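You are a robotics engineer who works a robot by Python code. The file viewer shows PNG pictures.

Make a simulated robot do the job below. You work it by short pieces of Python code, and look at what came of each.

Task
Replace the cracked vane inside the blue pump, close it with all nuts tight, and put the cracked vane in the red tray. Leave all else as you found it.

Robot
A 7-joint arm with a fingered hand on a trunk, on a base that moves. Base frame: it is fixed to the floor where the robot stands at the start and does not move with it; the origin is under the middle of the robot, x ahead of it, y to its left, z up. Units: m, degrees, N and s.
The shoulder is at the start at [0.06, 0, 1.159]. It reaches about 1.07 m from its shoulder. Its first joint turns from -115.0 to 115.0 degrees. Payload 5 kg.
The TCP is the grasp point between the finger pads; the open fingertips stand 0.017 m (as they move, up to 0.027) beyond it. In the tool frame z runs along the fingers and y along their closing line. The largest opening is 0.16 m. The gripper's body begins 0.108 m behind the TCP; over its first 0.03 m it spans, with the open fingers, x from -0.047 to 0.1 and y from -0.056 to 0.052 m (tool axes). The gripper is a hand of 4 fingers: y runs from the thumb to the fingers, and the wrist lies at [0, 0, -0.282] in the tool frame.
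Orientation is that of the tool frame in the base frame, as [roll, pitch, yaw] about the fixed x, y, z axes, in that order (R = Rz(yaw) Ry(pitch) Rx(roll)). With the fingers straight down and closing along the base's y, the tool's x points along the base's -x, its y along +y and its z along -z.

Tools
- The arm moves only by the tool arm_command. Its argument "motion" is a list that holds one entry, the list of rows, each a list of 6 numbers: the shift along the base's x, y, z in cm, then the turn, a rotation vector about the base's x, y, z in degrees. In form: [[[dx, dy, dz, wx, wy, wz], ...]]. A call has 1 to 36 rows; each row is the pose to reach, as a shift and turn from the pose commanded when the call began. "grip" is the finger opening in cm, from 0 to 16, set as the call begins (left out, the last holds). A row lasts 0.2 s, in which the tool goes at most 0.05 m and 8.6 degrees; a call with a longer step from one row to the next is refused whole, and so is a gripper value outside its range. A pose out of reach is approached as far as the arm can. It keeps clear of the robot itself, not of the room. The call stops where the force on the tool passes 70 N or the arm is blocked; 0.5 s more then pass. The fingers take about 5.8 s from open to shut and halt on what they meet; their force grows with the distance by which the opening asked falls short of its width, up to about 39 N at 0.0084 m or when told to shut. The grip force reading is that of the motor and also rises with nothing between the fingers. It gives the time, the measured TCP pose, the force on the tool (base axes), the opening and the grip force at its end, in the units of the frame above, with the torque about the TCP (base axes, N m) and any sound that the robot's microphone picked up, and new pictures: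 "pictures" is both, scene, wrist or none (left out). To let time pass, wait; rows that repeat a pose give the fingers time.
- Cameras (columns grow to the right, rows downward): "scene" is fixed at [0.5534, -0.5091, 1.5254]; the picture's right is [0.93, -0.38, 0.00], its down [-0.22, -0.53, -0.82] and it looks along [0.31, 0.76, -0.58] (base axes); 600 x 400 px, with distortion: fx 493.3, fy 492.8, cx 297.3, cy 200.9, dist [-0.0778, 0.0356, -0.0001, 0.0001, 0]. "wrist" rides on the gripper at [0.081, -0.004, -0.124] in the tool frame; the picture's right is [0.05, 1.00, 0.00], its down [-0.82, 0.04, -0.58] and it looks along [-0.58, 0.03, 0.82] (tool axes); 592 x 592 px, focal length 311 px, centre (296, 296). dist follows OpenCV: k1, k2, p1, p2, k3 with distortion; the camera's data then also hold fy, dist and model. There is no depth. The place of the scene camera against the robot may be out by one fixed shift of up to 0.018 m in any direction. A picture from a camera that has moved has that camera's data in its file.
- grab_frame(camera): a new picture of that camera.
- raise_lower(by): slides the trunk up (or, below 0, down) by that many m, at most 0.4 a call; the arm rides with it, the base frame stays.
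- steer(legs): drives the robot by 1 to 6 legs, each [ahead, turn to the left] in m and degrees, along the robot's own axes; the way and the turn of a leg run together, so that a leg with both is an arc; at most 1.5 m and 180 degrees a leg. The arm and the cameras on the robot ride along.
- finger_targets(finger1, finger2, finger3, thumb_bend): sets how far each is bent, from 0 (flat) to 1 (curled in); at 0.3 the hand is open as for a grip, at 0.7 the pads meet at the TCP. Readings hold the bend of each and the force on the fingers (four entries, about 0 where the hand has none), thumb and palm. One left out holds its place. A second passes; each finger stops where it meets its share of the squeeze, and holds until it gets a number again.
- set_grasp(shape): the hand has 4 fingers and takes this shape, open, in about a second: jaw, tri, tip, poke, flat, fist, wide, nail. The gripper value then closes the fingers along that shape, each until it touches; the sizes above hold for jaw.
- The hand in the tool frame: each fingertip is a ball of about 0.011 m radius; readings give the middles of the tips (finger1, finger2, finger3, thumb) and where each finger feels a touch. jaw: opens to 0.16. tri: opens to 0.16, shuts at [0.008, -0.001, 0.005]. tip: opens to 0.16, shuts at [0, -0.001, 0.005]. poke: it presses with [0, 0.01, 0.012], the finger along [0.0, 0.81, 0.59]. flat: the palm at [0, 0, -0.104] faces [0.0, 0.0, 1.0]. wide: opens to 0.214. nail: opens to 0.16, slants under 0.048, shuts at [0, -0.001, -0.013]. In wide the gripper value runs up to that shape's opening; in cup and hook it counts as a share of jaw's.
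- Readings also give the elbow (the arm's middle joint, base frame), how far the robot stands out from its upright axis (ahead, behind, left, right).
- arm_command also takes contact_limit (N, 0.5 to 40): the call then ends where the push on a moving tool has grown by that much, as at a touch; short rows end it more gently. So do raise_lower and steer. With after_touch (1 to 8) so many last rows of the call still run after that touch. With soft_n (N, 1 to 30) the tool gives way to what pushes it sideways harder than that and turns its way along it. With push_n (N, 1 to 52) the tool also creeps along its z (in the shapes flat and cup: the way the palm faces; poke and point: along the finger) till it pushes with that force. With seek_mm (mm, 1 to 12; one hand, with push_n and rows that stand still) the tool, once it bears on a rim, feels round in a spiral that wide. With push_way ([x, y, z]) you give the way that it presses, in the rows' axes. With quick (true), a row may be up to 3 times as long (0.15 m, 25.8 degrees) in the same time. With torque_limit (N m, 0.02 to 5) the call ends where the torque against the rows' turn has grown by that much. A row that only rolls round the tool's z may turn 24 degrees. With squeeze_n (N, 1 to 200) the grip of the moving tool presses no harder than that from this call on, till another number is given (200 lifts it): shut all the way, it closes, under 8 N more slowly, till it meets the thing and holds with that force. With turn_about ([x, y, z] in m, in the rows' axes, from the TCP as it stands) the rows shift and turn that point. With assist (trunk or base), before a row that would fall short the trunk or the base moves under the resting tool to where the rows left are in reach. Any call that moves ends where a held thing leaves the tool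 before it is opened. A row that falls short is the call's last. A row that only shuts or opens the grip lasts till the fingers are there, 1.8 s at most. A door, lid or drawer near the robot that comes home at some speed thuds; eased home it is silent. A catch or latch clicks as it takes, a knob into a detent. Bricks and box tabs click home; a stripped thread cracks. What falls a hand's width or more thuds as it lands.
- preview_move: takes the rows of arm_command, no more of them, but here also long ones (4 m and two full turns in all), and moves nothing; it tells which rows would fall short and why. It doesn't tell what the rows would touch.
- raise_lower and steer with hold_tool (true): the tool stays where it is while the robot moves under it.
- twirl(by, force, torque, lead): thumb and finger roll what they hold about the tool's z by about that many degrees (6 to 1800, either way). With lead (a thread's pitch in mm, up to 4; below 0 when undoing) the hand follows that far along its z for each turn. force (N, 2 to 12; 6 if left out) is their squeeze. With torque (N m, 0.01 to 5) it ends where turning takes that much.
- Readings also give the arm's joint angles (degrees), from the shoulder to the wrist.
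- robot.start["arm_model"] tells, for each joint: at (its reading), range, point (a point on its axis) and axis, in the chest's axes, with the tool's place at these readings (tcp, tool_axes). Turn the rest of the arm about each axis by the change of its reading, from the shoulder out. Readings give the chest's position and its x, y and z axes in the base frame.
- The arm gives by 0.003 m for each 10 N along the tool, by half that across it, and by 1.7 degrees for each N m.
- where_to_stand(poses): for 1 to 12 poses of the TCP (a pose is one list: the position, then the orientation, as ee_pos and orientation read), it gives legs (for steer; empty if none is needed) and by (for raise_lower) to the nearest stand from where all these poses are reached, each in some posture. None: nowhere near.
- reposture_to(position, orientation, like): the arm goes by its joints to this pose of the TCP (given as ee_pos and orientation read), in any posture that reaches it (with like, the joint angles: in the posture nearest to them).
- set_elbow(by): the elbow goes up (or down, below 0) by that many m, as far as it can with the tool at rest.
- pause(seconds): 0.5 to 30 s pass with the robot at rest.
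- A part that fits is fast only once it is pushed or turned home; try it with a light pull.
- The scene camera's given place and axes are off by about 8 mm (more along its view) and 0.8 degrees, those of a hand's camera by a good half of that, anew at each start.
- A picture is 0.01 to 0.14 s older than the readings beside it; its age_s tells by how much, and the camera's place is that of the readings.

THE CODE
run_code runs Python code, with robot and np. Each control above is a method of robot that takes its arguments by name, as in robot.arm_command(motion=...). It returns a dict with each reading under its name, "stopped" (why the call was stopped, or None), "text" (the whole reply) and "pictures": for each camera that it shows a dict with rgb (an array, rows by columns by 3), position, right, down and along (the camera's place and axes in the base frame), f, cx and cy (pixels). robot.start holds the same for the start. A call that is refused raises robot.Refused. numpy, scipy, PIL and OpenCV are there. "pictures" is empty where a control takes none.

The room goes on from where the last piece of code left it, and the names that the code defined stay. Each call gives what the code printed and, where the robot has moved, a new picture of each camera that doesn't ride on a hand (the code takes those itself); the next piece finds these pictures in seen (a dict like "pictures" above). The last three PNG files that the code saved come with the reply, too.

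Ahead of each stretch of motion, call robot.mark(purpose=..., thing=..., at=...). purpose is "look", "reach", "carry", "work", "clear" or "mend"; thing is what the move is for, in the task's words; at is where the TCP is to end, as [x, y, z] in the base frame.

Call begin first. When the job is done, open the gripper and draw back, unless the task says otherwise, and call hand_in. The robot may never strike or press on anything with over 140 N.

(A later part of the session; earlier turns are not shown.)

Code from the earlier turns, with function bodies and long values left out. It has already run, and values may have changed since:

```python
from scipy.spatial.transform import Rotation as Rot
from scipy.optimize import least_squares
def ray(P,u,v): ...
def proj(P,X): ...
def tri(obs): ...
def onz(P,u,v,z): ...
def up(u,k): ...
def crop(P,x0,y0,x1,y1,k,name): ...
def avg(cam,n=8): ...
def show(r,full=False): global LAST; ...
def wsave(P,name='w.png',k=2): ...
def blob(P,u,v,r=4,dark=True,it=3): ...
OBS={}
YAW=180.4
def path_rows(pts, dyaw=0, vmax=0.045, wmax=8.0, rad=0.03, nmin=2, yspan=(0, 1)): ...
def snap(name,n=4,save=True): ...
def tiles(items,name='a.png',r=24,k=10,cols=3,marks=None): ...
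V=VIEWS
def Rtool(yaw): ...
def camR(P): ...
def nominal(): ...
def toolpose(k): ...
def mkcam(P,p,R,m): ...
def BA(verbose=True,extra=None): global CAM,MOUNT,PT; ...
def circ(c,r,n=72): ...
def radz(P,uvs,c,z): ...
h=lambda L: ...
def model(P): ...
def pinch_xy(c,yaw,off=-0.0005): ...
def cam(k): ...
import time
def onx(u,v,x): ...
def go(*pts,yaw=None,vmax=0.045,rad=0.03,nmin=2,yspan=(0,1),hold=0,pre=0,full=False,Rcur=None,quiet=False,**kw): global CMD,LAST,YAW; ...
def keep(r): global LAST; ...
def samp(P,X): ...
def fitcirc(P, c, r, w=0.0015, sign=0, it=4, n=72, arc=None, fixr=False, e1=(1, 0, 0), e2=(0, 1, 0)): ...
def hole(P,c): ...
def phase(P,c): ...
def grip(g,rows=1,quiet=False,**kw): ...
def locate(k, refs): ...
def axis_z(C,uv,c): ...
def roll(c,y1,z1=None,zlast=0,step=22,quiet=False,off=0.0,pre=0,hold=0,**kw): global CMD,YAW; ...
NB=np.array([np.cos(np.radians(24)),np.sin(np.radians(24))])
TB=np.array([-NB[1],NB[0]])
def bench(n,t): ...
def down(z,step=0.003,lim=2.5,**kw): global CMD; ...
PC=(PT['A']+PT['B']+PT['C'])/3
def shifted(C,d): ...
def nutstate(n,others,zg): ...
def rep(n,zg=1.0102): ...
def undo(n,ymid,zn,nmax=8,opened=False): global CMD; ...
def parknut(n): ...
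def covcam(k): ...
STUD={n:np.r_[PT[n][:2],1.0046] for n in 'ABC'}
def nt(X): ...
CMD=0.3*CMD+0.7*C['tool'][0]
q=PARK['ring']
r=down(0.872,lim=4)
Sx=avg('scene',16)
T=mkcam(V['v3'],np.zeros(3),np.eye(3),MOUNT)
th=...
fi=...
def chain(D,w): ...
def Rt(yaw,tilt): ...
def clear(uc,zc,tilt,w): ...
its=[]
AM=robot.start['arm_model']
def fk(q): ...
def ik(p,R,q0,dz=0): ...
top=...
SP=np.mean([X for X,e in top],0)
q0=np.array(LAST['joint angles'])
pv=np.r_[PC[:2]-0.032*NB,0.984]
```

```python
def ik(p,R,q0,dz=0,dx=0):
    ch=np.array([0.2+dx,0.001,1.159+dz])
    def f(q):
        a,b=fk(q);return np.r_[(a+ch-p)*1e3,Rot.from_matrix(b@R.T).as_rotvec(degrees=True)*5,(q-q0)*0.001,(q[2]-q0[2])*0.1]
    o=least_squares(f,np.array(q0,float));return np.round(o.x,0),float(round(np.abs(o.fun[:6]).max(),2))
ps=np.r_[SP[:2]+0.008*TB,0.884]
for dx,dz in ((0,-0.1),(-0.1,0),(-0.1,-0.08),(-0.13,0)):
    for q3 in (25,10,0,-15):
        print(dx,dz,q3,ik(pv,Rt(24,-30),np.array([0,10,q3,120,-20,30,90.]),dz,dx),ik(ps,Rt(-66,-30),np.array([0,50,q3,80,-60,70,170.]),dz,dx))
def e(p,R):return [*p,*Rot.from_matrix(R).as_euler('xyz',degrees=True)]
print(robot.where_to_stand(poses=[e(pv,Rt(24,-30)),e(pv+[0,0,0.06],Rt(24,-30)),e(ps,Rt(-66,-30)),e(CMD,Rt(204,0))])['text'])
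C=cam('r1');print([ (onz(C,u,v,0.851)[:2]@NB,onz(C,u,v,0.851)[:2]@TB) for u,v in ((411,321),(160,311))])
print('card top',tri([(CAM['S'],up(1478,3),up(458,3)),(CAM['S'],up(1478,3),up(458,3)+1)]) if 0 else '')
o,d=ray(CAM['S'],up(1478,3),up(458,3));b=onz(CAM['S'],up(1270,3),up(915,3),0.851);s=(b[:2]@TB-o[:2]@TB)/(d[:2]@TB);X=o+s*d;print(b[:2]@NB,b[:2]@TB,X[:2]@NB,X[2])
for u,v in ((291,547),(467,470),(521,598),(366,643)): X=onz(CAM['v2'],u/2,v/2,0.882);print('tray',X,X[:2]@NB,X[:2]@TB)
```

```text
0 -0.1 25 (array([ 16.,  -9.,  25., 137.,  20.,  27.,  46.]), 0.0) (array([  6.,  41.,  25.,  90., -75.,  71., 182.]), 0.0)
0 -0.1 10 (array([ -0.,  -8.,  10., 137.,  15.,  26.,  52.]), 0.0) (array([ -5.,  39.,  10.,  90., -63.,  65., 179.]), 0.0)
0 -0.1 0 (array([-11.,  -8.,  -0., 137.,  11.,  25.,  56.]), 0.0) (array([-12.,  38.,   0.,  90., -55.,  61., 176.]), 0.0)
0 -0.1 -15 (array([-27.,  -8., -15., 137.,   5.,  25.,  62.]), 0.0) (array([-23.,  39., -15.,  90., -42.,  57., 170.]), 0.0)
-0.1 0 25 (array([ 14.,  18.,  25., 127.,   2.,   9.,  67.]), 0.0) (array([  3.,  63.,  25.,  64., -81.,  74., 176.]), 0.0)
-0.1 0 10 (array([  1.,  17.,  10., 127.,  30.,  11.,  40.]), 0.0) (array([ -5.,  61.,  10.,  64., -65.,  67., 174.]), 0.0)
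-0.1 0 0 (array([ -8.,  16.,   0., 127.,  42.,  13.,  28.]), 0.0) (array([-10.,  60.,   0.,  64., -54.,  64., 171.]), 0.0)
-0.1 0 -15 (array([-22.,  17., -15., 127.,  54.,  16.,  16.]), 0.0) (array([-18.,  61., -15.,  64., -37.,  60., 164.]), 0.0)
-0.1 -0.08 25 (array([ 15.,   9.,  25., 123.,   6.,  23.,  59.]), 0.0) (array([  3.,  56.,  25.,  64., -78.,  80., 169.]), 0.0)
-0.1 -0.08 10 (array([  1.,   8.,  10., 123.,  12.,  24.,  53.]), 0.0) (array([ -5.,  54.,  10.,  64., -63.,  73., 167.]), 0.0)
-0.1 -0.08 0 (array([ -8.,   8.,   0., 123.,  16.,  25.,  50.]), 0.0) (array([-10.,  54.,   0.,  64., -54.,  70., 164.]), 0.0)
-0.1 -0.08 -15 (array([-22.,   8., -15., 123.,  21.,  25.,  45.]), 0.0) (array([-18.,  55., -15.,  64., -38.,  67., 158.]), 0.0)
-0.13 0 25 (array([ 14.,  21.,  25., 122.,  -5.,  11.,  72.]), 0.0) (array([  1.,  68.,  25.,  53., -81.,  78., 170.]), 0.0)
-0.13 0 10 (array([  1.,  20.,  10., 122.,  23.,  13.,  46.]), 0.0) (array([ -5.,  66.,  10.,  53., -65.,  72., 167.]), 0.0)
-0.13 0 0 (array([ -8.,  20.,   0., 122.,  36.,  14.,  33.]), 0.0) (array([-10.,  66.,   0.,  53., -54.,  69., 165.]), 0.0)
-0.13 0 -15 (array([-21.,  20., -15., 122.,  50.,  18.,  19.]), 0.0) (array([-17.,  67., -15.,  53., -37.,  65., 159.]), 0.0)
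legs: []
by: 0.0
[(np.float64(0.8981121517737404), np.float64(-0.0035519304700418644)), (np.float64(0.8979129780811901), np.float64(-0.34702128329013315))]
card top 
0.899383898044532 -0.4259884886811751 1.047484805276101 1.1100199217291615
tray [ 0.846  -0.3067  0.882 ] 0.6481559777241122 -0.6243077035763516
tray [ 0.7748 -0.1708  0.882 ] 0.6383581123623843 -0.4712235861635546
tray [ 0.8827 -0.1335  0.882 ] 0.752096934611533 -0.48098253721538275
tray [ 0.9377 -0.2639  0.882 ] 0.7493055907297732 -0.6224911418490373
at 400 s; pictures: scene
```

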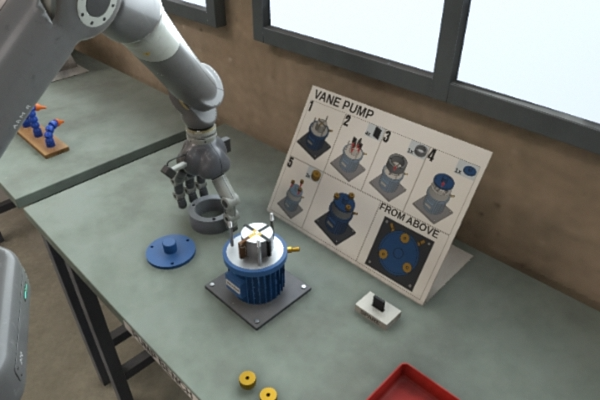

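```python
for dx,dz in ((-0.1,-0.13),(-0.1,-0.16),(-0.12,-0.15)):
    for q3 in (25,10):
        print(dx,dz,q3,ik(pv,Rt(24,-30),np.array([0,10,q3,120,-20,30,90.]),dz,dx),ik(ps,Rt(-66,-30),np.array([0,50,q3,80,-60,70,170.]),dz,dx),ik(ps+[0,0,0.1],Rt(-66,-30),np.array([0,50,q3,80,-60,70,170.]),dz,dx),ik(CMD+[0,0,0.16],Rt(204,0),np.array([0,50,q3,80,-60,70,-70.]),dz,dx),ik(np.r_[bench(0.7,-0.54),0.9],Rt(-20,0),np.array([0,50,q3,80,-60,70,100.]),dz,dx))
```

```text
-0.1 -0.13 25 (array([ 16.,   4.,  25., 120.,   4.,  32.,  57.]), 0.0) (array([  2.,  53.,  25.,  62., -77.,  84., 164.]), 0.0) (array([  1.,  49.,  25.,  54., -78.,  95., 152.]), 0.0) (array([ -22.,   38.,   25.,   59.,  -48.,  104., -104.]), 0.0) (array([ 27.,  56.,  25.,  48., -50.,  96.,  73.]), 0.0)
-0.1 -0.13 10 (array([  1.,   4.,  10., 120.,   7.,  33.,  55.]), 0.0) (array([ -5.,  51.,  10.,  62., -63.,  78., 162.]), 0.0) (array([ -6.,  47.,  10.,  54., -65.,  90., 150.]), 0.0) (array([ -30.,   36.,   10.,   59.,  -38.,  103., -108.]), 0.0) (array([ 21.,  55.,  10.,  48., -36.,  94.,  69.]), 0.0)
-0.1 -0.16 25 (array([ 16.,   2.,  25., 117.,   3.,  38.,  56.]), 0.0) (array([  2.,  51.,  25.,  60., -77.,  87., 161.]), 0.0) (array([  1.,  48.,  25.,  50., -79.,  99., 148.]), 0.0) (array([ -23.,   38.,   25.,   54.,  -51.,  110., -107.]), 0.0) (array([ 26.,  55.,  25.,  44., -52., 101.,  70.]), 0.0)
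-0.1 -0.16 10 (array([  1.,   2.,  10., 117.,   4.,  38.,  55.]), 0.0) (array([ -5.,  50.,  10.,  60., -63.,  81., 158.]), 0.0) (array([ -6.,  47.,  10.,  50., -66.,  94., 146.]), 0.0) (array([ -30.,   37.,   10.,   54.,  -41.,  109., -111.]), 0.0) (array([ 21.,  54.,  10.,  44., -38.,  99.,  66.]), 0.0)
-0.12 -0.15 25 (array([ 16.,   6.,  25., 115.,   1.,  36.,  58.]), 0.0) (array([  1.,  56.,  25.,  53., -78.,  89., 158.]), 0.0) (array([ -1.,  53.,  25.,  43., -81., 101., 144.]), 0.0) (array([ -23.,   42.,   25.,   49.,  -53.,  112., -109.]), 0.0) (array([ 24.,  61.,  25.,  34., -55., 106.,  67.]), 0.0)
-0.12 -0.15 10 (array([  2.,   5.,  10., 115.,   4.,  37.,  55.]), 0.0) (array([ -6.,  54.,  10.,  53., -64.,  84., 156.]), 0.0) (array([ -6.,  52.,  10.,  43., -67.,  97., 143.]), 0.0) (array([ -29.,   40.,   10.,   49.,  -42.,  111., -113.]), 0.0) (array([ 19.,  60.,  10.,  34., -41., 104.,  64.]), 0.0)
at 400 s; pictures: none, as the robot has not moved
```

```python
TILT=0.0
def gor(*pts,yaw=None,tilt=None,vmax=0.045,rad=0.03,nmin=2,yspan=(0,1),hold=0,pre=0,Rcur=None,Rx=None,quiet=False,preview=False,**kw):
    # as go, with the hand leaning about its closing line; Rcur: measured orientation to correct from; Rx: an extra small turn
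    global CMD,YAW,TILT
    y1=YAW if yaw is None else yaw;t1=TILT if tilt is None else tilt;R0=Rt(YAW,TILT)
    fix=np.zeros(3) if Rcur is None else Rot.from_matrix(Rcur.T@R0).as_rotvec()
    ex=np.zeros(3) if Rx is None else np.radians(Rx)
    a=max(np.hypot(y1-YAW,t1-TILT)+np.degrees(np.linalg.norm(fix)+np.linalg.norm(ex)),1e-6)
    rows=path_rows([np.array(p)-CMD for p in pts],a,vmax,rad=rad,nmin=nmin,yspan=yspan);out=[]
    for r in rows:
        s=r[5]/a;Q=Rot.from_rotvec(ex*s).as_matrix()@Rt(YAW+(y1-YAW)*s,TILT+(t1-TILT)*s)@Rot.from_rotvec(fix*s).as_matrix()@R0.T
        out.append(r[:3]+Rot.from_matrix(Q).as_rotvec(degrees=True).tolist())
    out=[[0]*6]*pre+out+[out[-1]]*hold
    if preview: print(robot.preview_move(motion=[out])['text']);return
    r=robot.arm_command(motion=[out],**kw)
    CMD=np.array(pts[-1],float);YAW=y1;TILT=t1
    if quiet and not r['stopped']: return keep(r)
    show(r);print('  read-cmd mm',np.round((np.array(r['ee_pos'])-CMD)*1000,1),r['joint angles'])
    return r
robot.mark(purpose='reach',thing='cracked vane',at=pv.tolist())
gor([*CMD[:2],1.06],[0.76,0.11,1.06],yaw=45,rad=0.09,yspan=(0.15,1),quiet=True)
show(robot.steer(legs=[[-0.1,0]]))
show(robot.raise_lower(by=-0.14,hold_tool=True))
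show(robot.set_grasp(shape='tip'));print(LAST['joint angles'],LAST['chest position'],LAST['robot x, y, heading'])
time.sleep(0.5);snap('e1')
```

```text
t 407.9 stop None pos [0.6598, 0.1118, 1.0579] ori [179.9, -0.1, 45.0] F [1.0, 0.1, 0.3] T [-0.02, 0.08, -0.01] w 0.1173 ff 0.1 [0.0, 0.0, 0.1, 0.0, 0.0, 0.1] tips [0.0001, 0.0699, 0.0064] [-0.0001, -0.0716, 0.0044] {}
t 410.4 stop None pos [0.6605, 0.1104, 1.0584] ori [179.9, -0.3, 44.9] F [-0.2, -0.4, -1.0] T [0.01, 0.01, 0.02] w 0.1173 ff 0.1 [0.0, 0.0, 0.1, 0.0, 0.0, 0.1] tips [0.0001, 0.0699, 0.0064] [-0.0001, -0.0716, 0.0044] {}
t 411.3 stop None pos [0.6592, 0.1108, 1.0599] ori [179.9, -0.2, 45.0] F [0.7, 0.1, 0.5] T [0.02, 0.03, 0.0] w 0.1586 ff 0.0 [0.0, 0.0, 0.0, 0.0, 0.1, 0.0] tips [0.0001, 0.0906, 0.0058] [0.0002, -0.0895, 0.0048] {}
[-16.7, 12.3, -5.6, 90.6, -26.2, 91.9, 29.1] [0.0966, 0.0003, 1.0204] [0.0952, 0.001, 0.2]
at 411 s; pictures: scene, w.png
```

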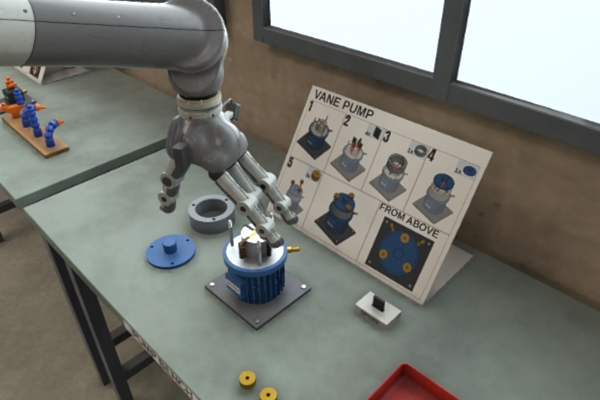

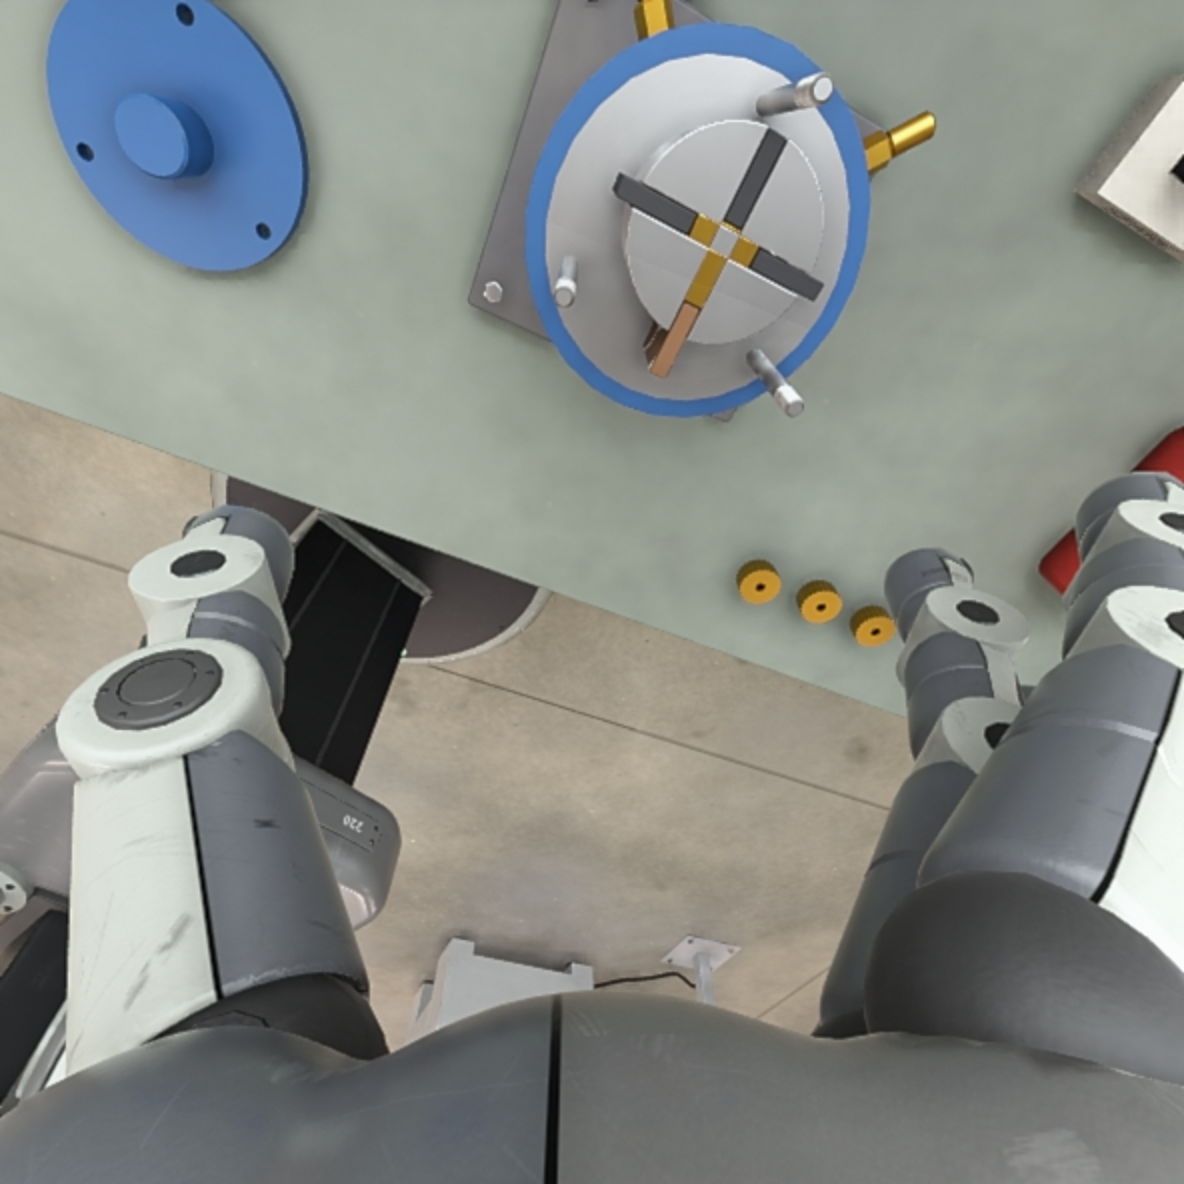

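```python
def PU(u,t,z): return np.r_[PC[:2]-u*NB+t*TB,z]
def utz(X): return np.round([-(X[:2]-PC[:2])@NB*1e3,(X[:2]-PC[:2])@TB*1e3,X[2]*1e3],1)
RV=Rt(24,-30);BALL=np.array([0,0,0.005])
CMD=toolpose('e1')[0]
gor(PU(0.058,0,1.02)-RV@BALL,PU(0.054,0,0.981)-RV@BALL,yaw=24,tilt=-30,nmin=25,hold=2,grip=1.3,Rcur=toolpose('e1')[1])
time.sleep(0.5);snap('e2',6);C=cam('e2')
print(utz(C['tool'][0]+C['tool'][1]@BALL))
tiles([(C,*proj(C,PU(0.015,0,0.985))[0],proj(C,[STUD[n] for n in 'ABC']+[PU(u,t,0.985) for u in (0.0122,0.035) for t in (-0.0029,0.0029)]))],r=130,k=5,cols=1)
```

```text
t 416.9 stop None pos [0.6746, 0.1083, 0.9845] ori [179.7, -30.0, 24.1] F [0.3, 0.4, 0.1] T [-0.02, -0.02, 0.03] w 0.013 ff 0.0 [0.0, 0.0, 0.0, 0.0, 0.0, 0.0] tips [0.0, 0.0168, 0.0061] [0.0001, -0.0197, 0.0041] {'mean force': [0.52, -0.25, 0.12], "joints allow a turn about the tool's z of": [120.0, -220.0]}
  read-cmd mm [-1.5  0.  -0.8] [-14.0, 0.0, -6.8, 122.6, 7.9, 33.9, 52.4]
[ 54.7   0.8 980.1]
at 417 s; pictures: scene, w.png, a.png
```

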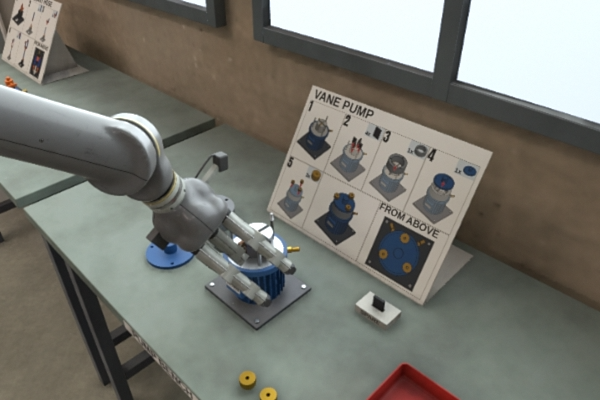

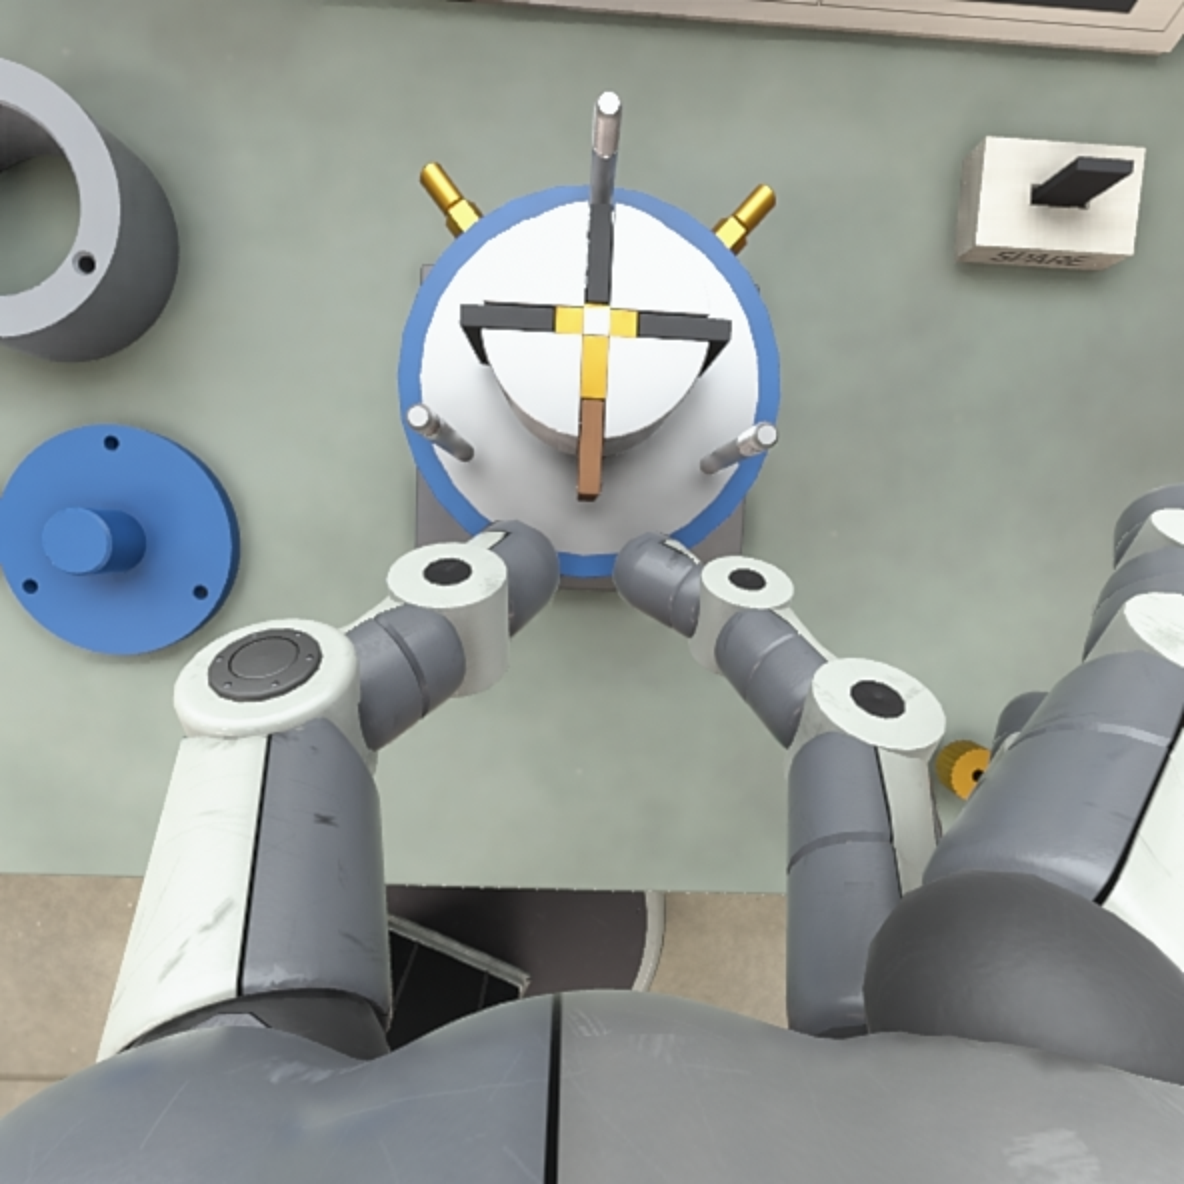

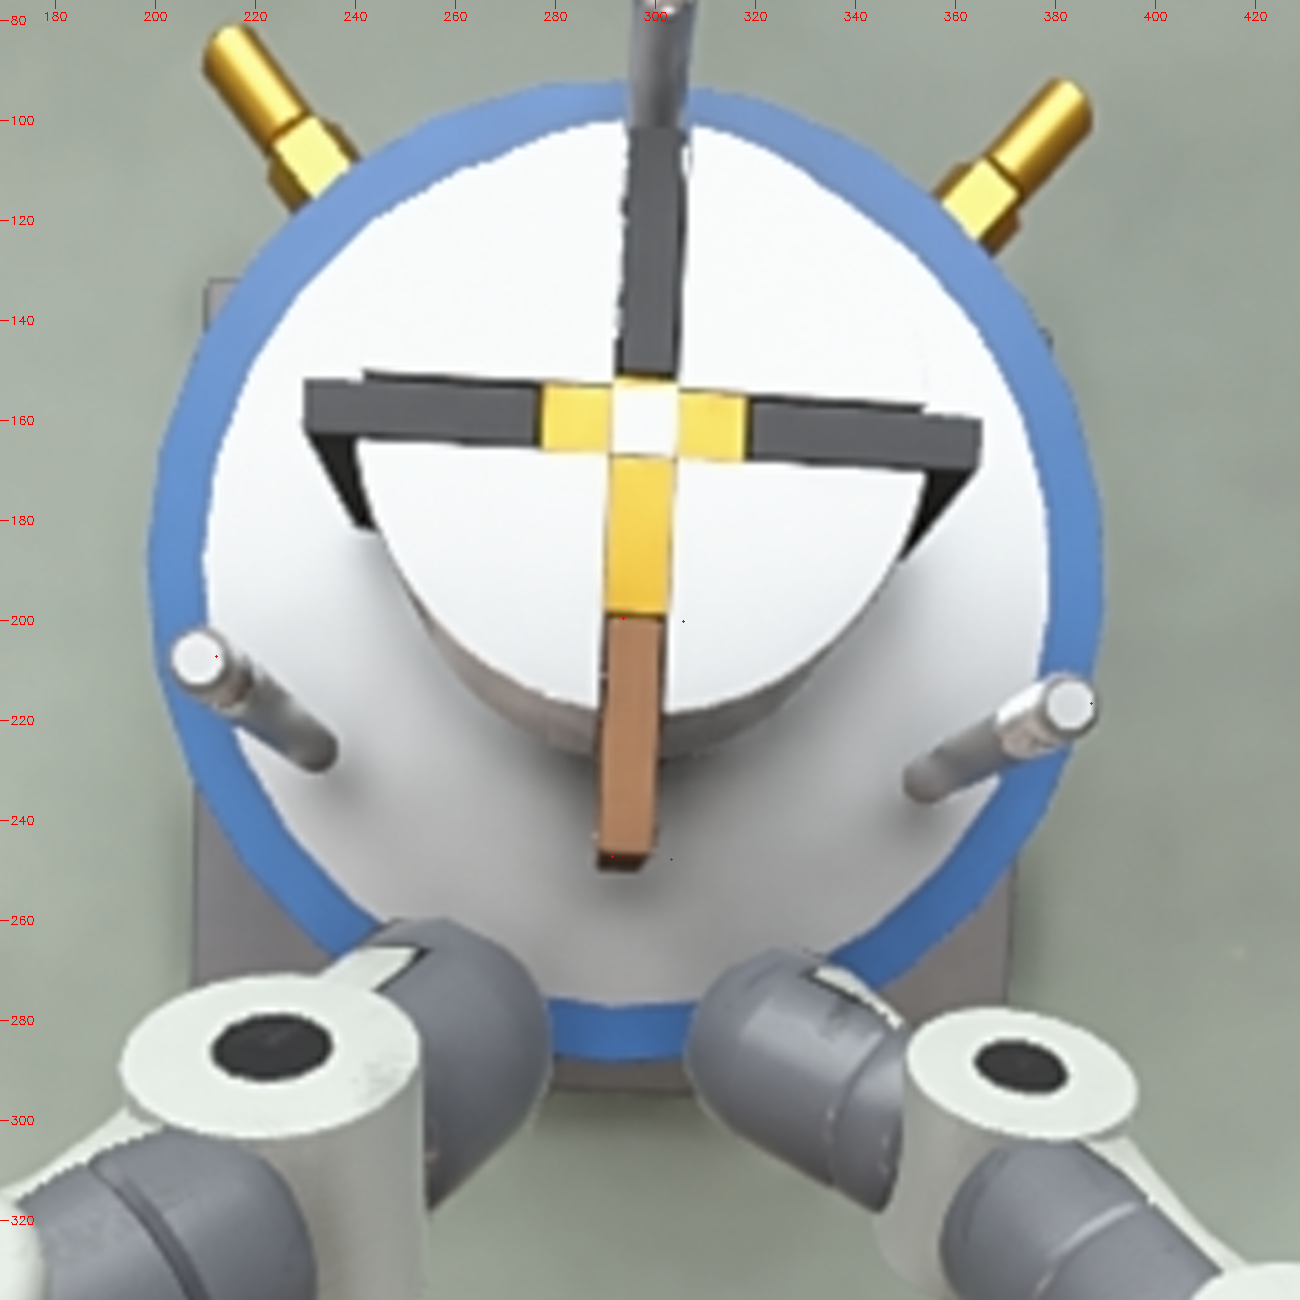

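```python
def locate(k,refs,sp=0.001):
    p,R=toolpose(k)
    def mk(x): 
        R1=Rot.from_rotvec(x[3:]).as_matrix()@R;C=mkcam(V[k],p+x[:3],R1,MOUNT);C['tool']=(p+x[:3],R1);return C
    X=np.array([a for a,b in refs]);uv=np.array([b for a,b in refs])
    o=least_squares(lambda x:np.r_[x[:3]/sp,x[3:]/np.radians(.08),(proj(mk(x),X)-uv).ravel()/0.25],np.zeros(6),x_scale=1e-3)
    C=mk(o.x);C['chi']=round(2*o.cost,1);C['d']=np.round(o.x[:3]*1e3,1);return C
def studcam(k,ns='ABC'):
    C=cam(k);best=[]
    t=np.linspace(0,2*np.pi,16,endpoint=False);D=np.c_[np.cos(t),np.sin(t),0*t]
    g=np.arange(-3,3.01,0.25)*1e-3;G=np.array([(a,b,0) for a in g for b in g])
    sc=0
    for n in ns:
        i=samp(C,STUD[n]+G[:,None,:]+0.0015*D).mean(-1);o=samp(C,STUD[n]+G[:,None,:]+0.0026*D).mean(-1)
        sc=sc+np.abs(i-o).mean(1)-1.5*i.std(1)
    d=G[sc.argmax()]
    uv={n:proj(C,fitcirc(C,STUD[n]+d,0.0021,0.0005,it=1,n=36)[0])[0] for n in ns}
    C=locate(k,[(STUD[n],uv[n]) for n in ns]);C['uv']=uv;return C
for k in ('r1','e1','e2'):
    C=studcam(k);print(k,C['chi'],C['d'],C['uv']);OBS[k]={'T'+n:tuple(C['uv'][n]) for n in 'ABC'}
print(proj(T,BALL),utz(onz(C,293.6,246.3,0.985)),utz(onz(C,296,199.2,0.985)),utz(C['tool'][0]+C['tool'][1]@BALL))
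tiles([(V[k],*OBS[k]['T'+n],OBS[k]['T'+n]) for k in ('e1','e2') for n in 'ABC'],r=16,k=10)
```

```text
r1 1.6 [-0.2 -1.2 -0.2] {'A': array([233.9013, 214.4462]), 'B': array([358.7601, 220.6685]), 'C': array([291.5897, 304.0993])}
e1 8.4 [ 0.7 -1.  -0. ] {'A': array([397.6602, 203.586 ]), 'B': array([281.6375, 147.6138]), 'C': array([411.0362,  44.0877])}
e2 3.4 [ 0.8 -1.4  0.4] {'A': array([383.0764, 216.9833]), 'B': array([208.4056, 207.6893]), 'C': array([304.0028,  50.9764])}
[[293.5176 287.0775]] [ 34.3   0.2 985. ] [ 11.7   0.1 985. ] [ 54.5  -0.8 980.5]
at 417 s; pictures: a.png
```

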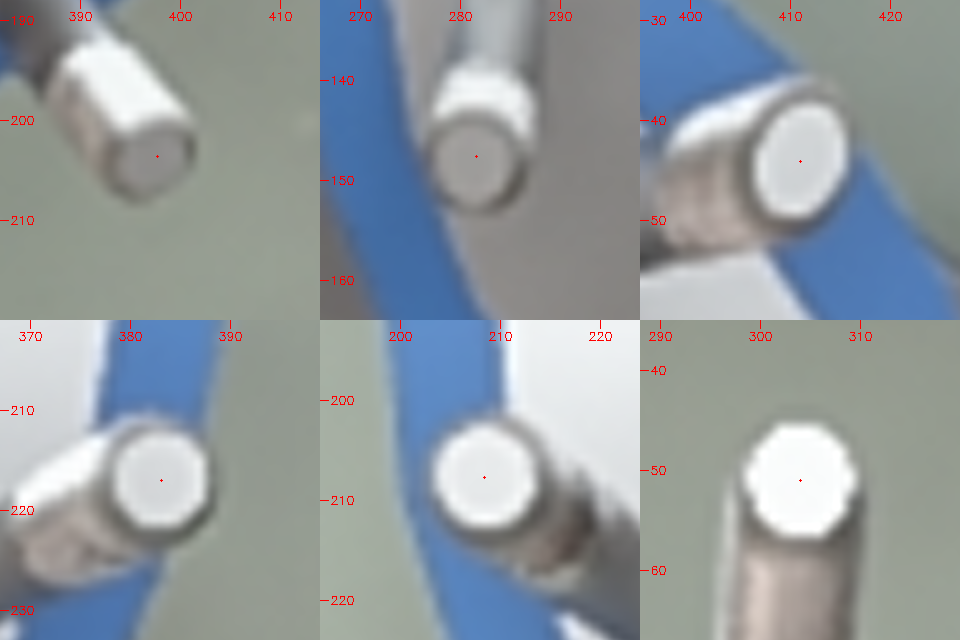

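```python
def ballpos(C): return C['tool'][0]+C['tool'][1]@BALL
CMD=C['tool'][0].copy()
gor(PU(0.0315,0,0.9795)-RV@BALL,vmax=0.005,hold=1,contact_limit=5)
time.sleep(0.5);snap('e3',4);C=studcam('e3');print(C['chi'],C['d'],utz(ballpos(C)))
tiles([(C,293,262)],r=110,k=5,cols=1)
```

```text
t 418.5 stop None pos [0.6969, 0.1189, 0.984] ori [179.6, -30.0, 24.1] F [-0.4, -0.5, 0.3] T [0.01, 0.02, 0.03] w 0.013 ff 0.1 [0.0, 0.0, 0.0, 0.1, 0.0, 0.1] tips [0.0, 0.0168, 0.0061] [0.0001, -0.0197, 0.0041] {"joints allow a turn about the tool's z of": [120.0, -220.0]}
  read-cmd mm [0.2 1.5 0.2] [-14.4, 3.2, -6.4, 119.2, 7.4, 34.1, 53.7]
3.2 [-0.3 -1.6  0.2] [ 31.7   0.5 979.8]
at 419 s; pictures: scene, w.png, a.png
```

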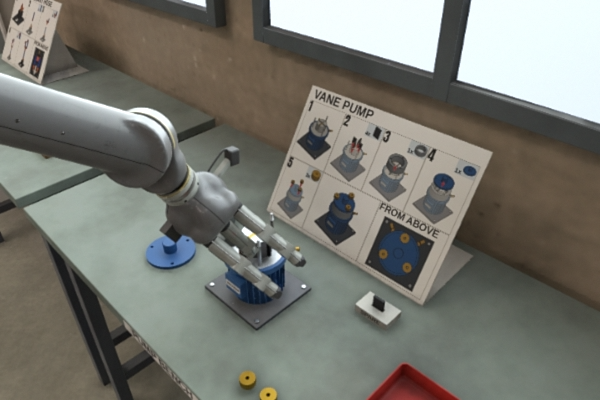

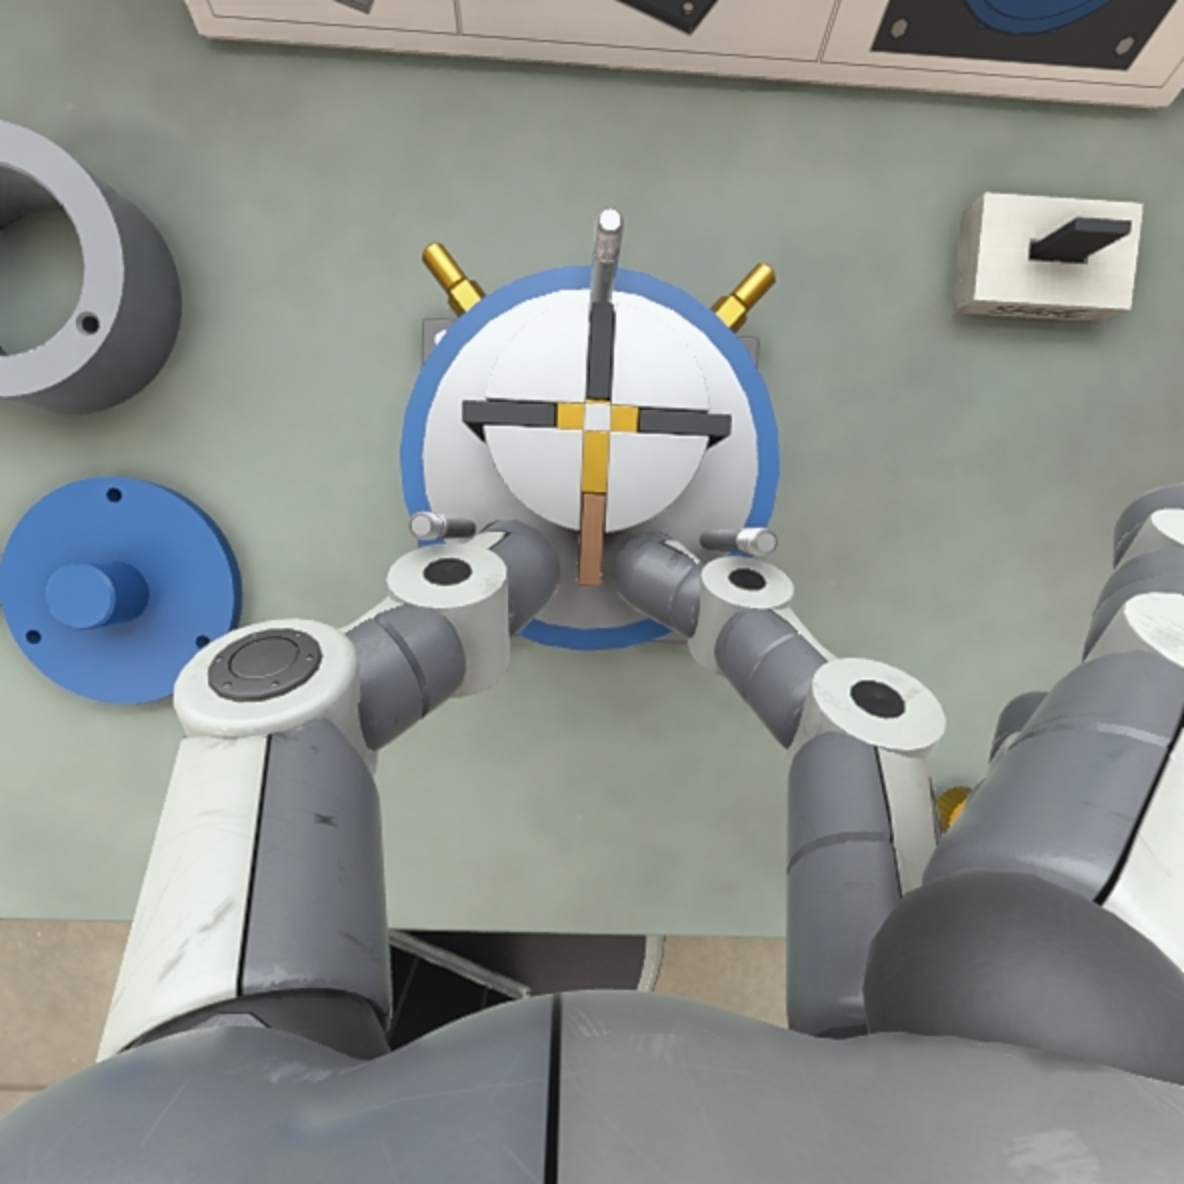

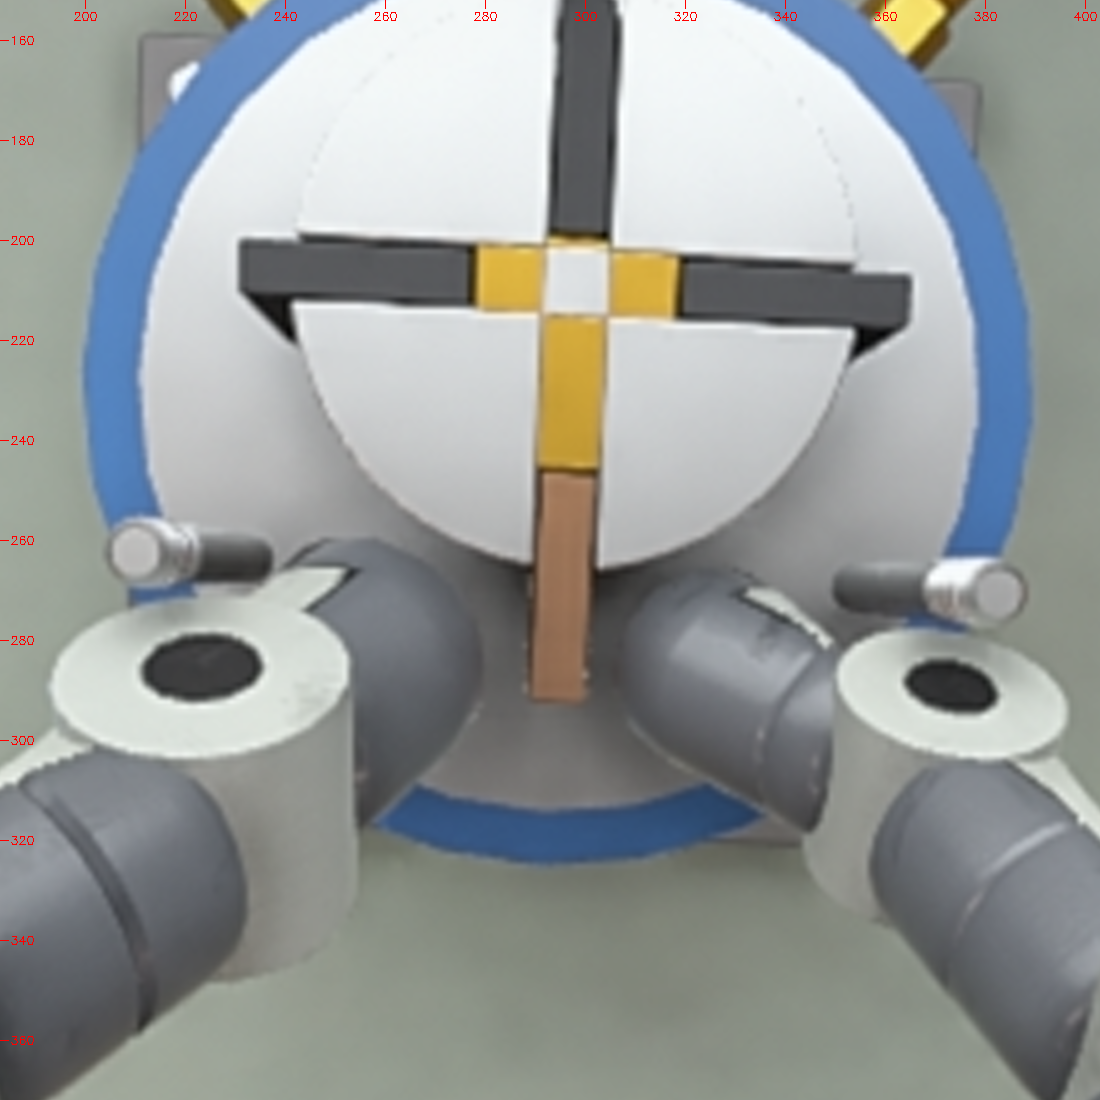

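```python
CMD=C['tool'][0].copy()
gor(PU(0.0313,0,0.9795)-RV@BALL,nmin=1,hold=6,grip=0,squeeze_n=8)
time.sleep(0.5);snap('e4',4,False);C=studcam('e4');print(C['chi'],C['d'],utz(ballpos(C)))
tiles([(C,293,262)],r=70,k=7,cols=1)
```

```text
t 420.7 stop None pos [0.6964, 0.1183, 0.9836] ori [179.6, -30.0, 24.1] F [-1.5, -0.7, 0.8] T [-0.01, 0.01, -0.01] w 0.0021 ff 3.9 [0.0, 4.2, 0.1, 0.0, 3.4, 0.0] tips [-0.0001, 0.011, 0.0056] [0.0002, -0.0133, 0.0039] {'mean force': [-0.35, -0.79, 0.17], 'touch': [None, [0.001, 0.0044, 0.0081], None, [0.0001, -0.0025, 0.0046]], "joints allow a turn about the tool's z of": [120.0, -220.0]}
  read-cmd mm [-0.5  0.8 -0.2] [-14.3, 3.2, -6.4, 119.1, 7.5, 34.1, 53.5]
2.6 [ 0.1 -1.4  0.4] [ 31.4  -0.5 979.8]
at 421 s; pictures: scene, a.png
```

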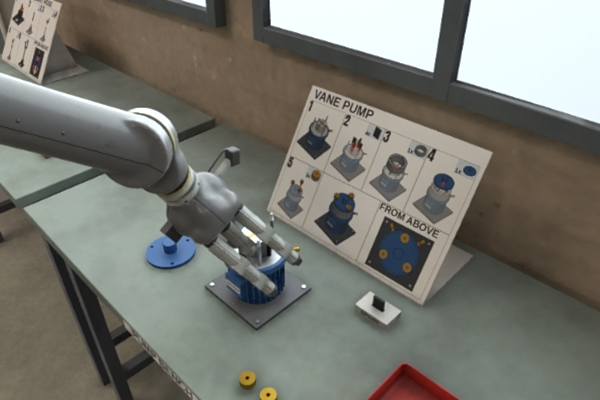

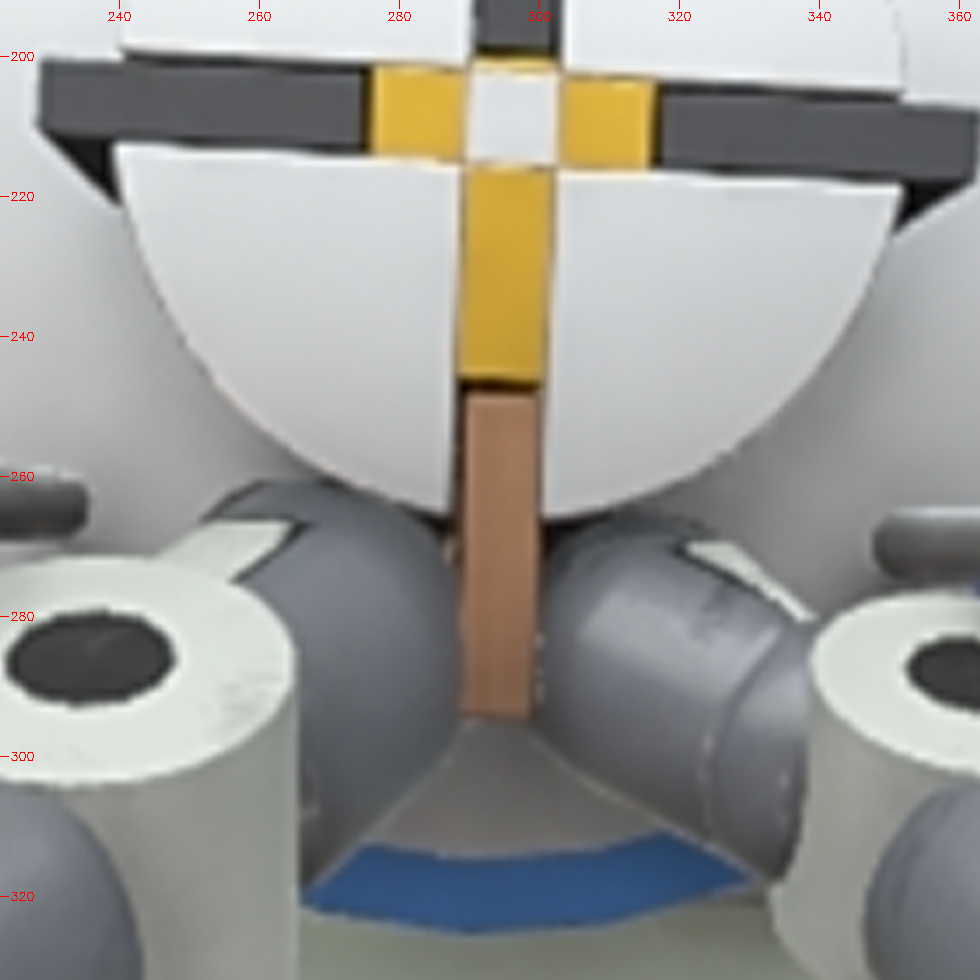

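```python
TRAY=bench(0.697,-0.55)
robot.mark(purpose='carry',thing='cracked vane',at=[*TRAY,0.89])
gor(PU(0.033,0,0.984)-RV@BALL,PU(0.034,0,1.03)-RV@BALL,vmax=0.007,pre=2,rad=0.002)
time.sleep(0.5);snap('e5',4);C=studcam('e5');print(C['chi'],C['d'],utz(ballpos(C)))
Sx=avg('scene',8)
tiles([(C,293,262),(Sx,245,225)],r=70,k=6,cols=2)
```

```text
t 423.5 stop None pos [0.6951, 0.1164, 1.0333] ori [179.6, -30.0, 24.1] F [-0.2, 0.2, 0.0] T [-0.01, -0.01, -0.02] w 0.0024 ff 4.1 [0.0, 3.5, 0.1, 0.1, 3.5, 0.0] tips [-0.0001, 0.011, 0.0056] [0.0002, -0.0133, 0.0039] {'touch': [None, [0.0001, 0.0034, 0.0068], None, [0.0002, -0.0033, 0.005]], "joints allow a turn about the tool's z of": [110.0, -220.0]}
  read-cmd mm [ 0.7 -0.  -1. ] [-14.3, -0.1, -6.5, 115.0, 1.8, 42.5, 54.9]
7.0 [-0.7 -2.1  0. ] [  34.2   -1.5 1029.9]
at 424 s; pictures: scene, w.png, a.png
```

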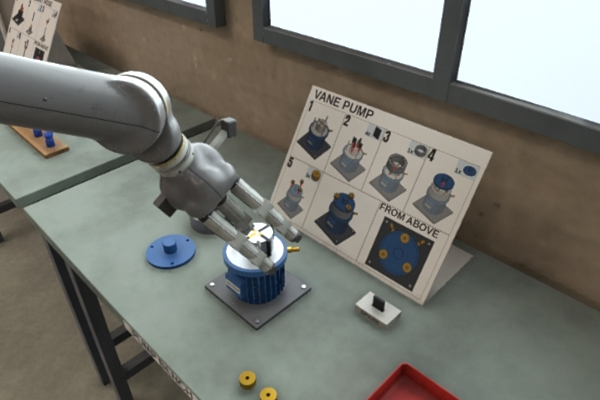

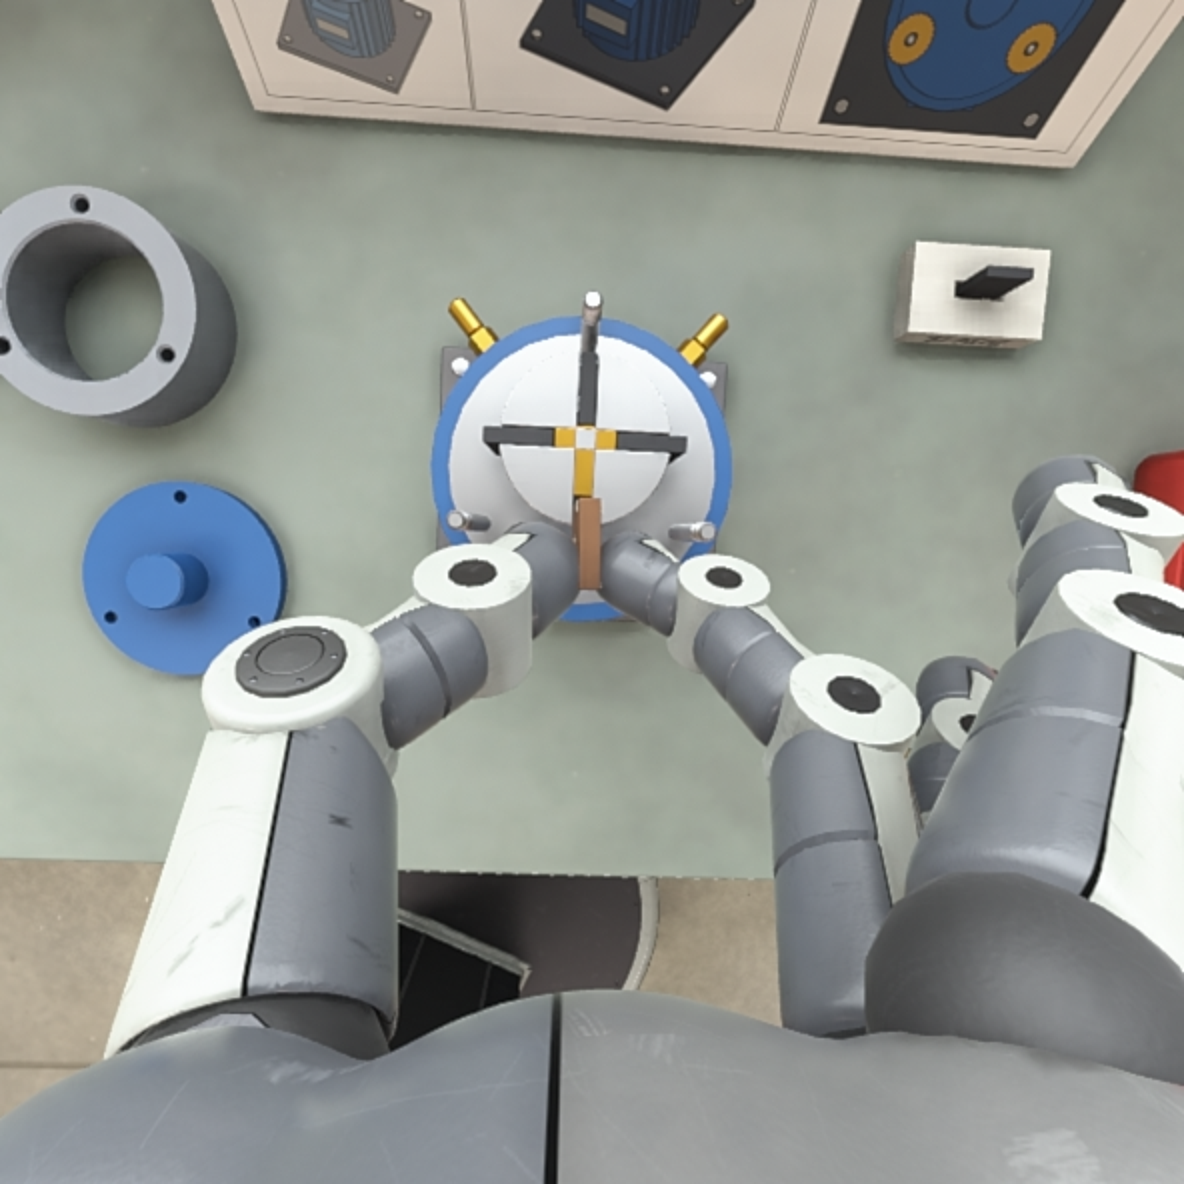

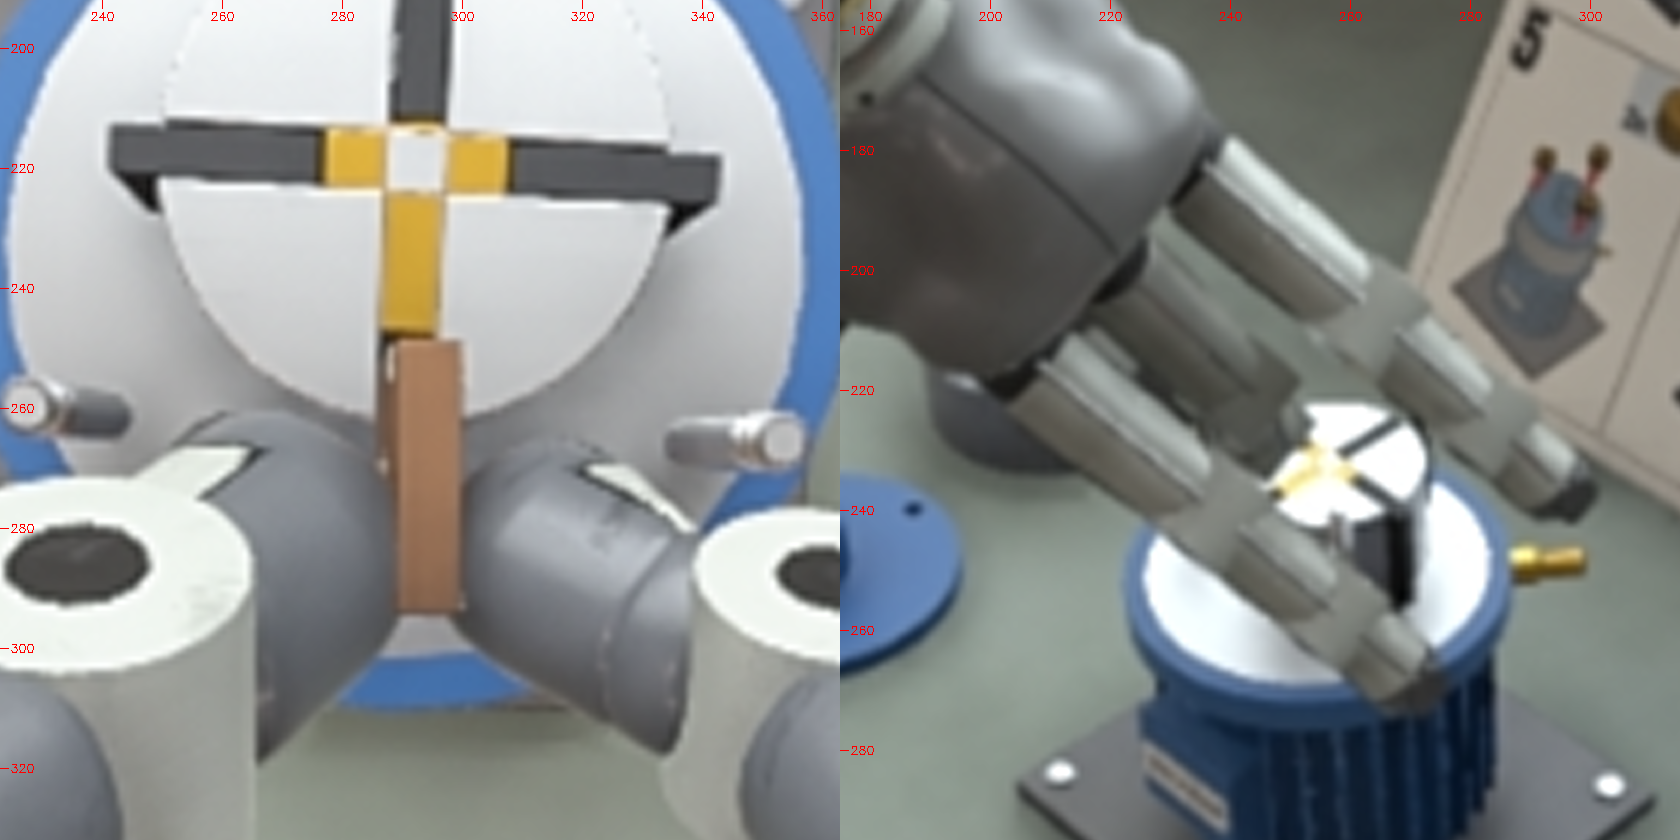

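```python
gor(CMD+np.r_[-0.015*NB,0.022],[*(0.45*CMD[:2]+0.55*TRAY),1.04],[*TRAY,0.97],[*TRAY,0.905],yaw=-30,tilt=0,rad=0.05,vmax=0.035,yspan=(0.15,0.9))
snap('t1',2)
```

```text
t 427.6 stop None pos [0.8585, -0.2189, 0.9028] ori [179.9, 0.1, -30.0] F [-0.4, 0.7, 0.0] T [0.0, -0.01, -0.02] w 0.0007 ff 3.9 [0.0, 3.8, 0.0, 0.1, 3.8, 0.0] tips [0.0004, 0.0109, 0.0073] [0.0002, -0.0133, 0.0039] {'touch': [None, [-0.0006, 0.0027, 0.0061], None, [0.0001, -0.0028, 0.0053]], "joints allow a turn about the tool's z of": [120.0, -250.0]}
  read-cmd mm [-1.9  0.1 -2.2] [9.4, 56.8, -22.2, 43.6, -11.7, 98.8, 65.5]
at 428 s; pictures: scene, w.png
```

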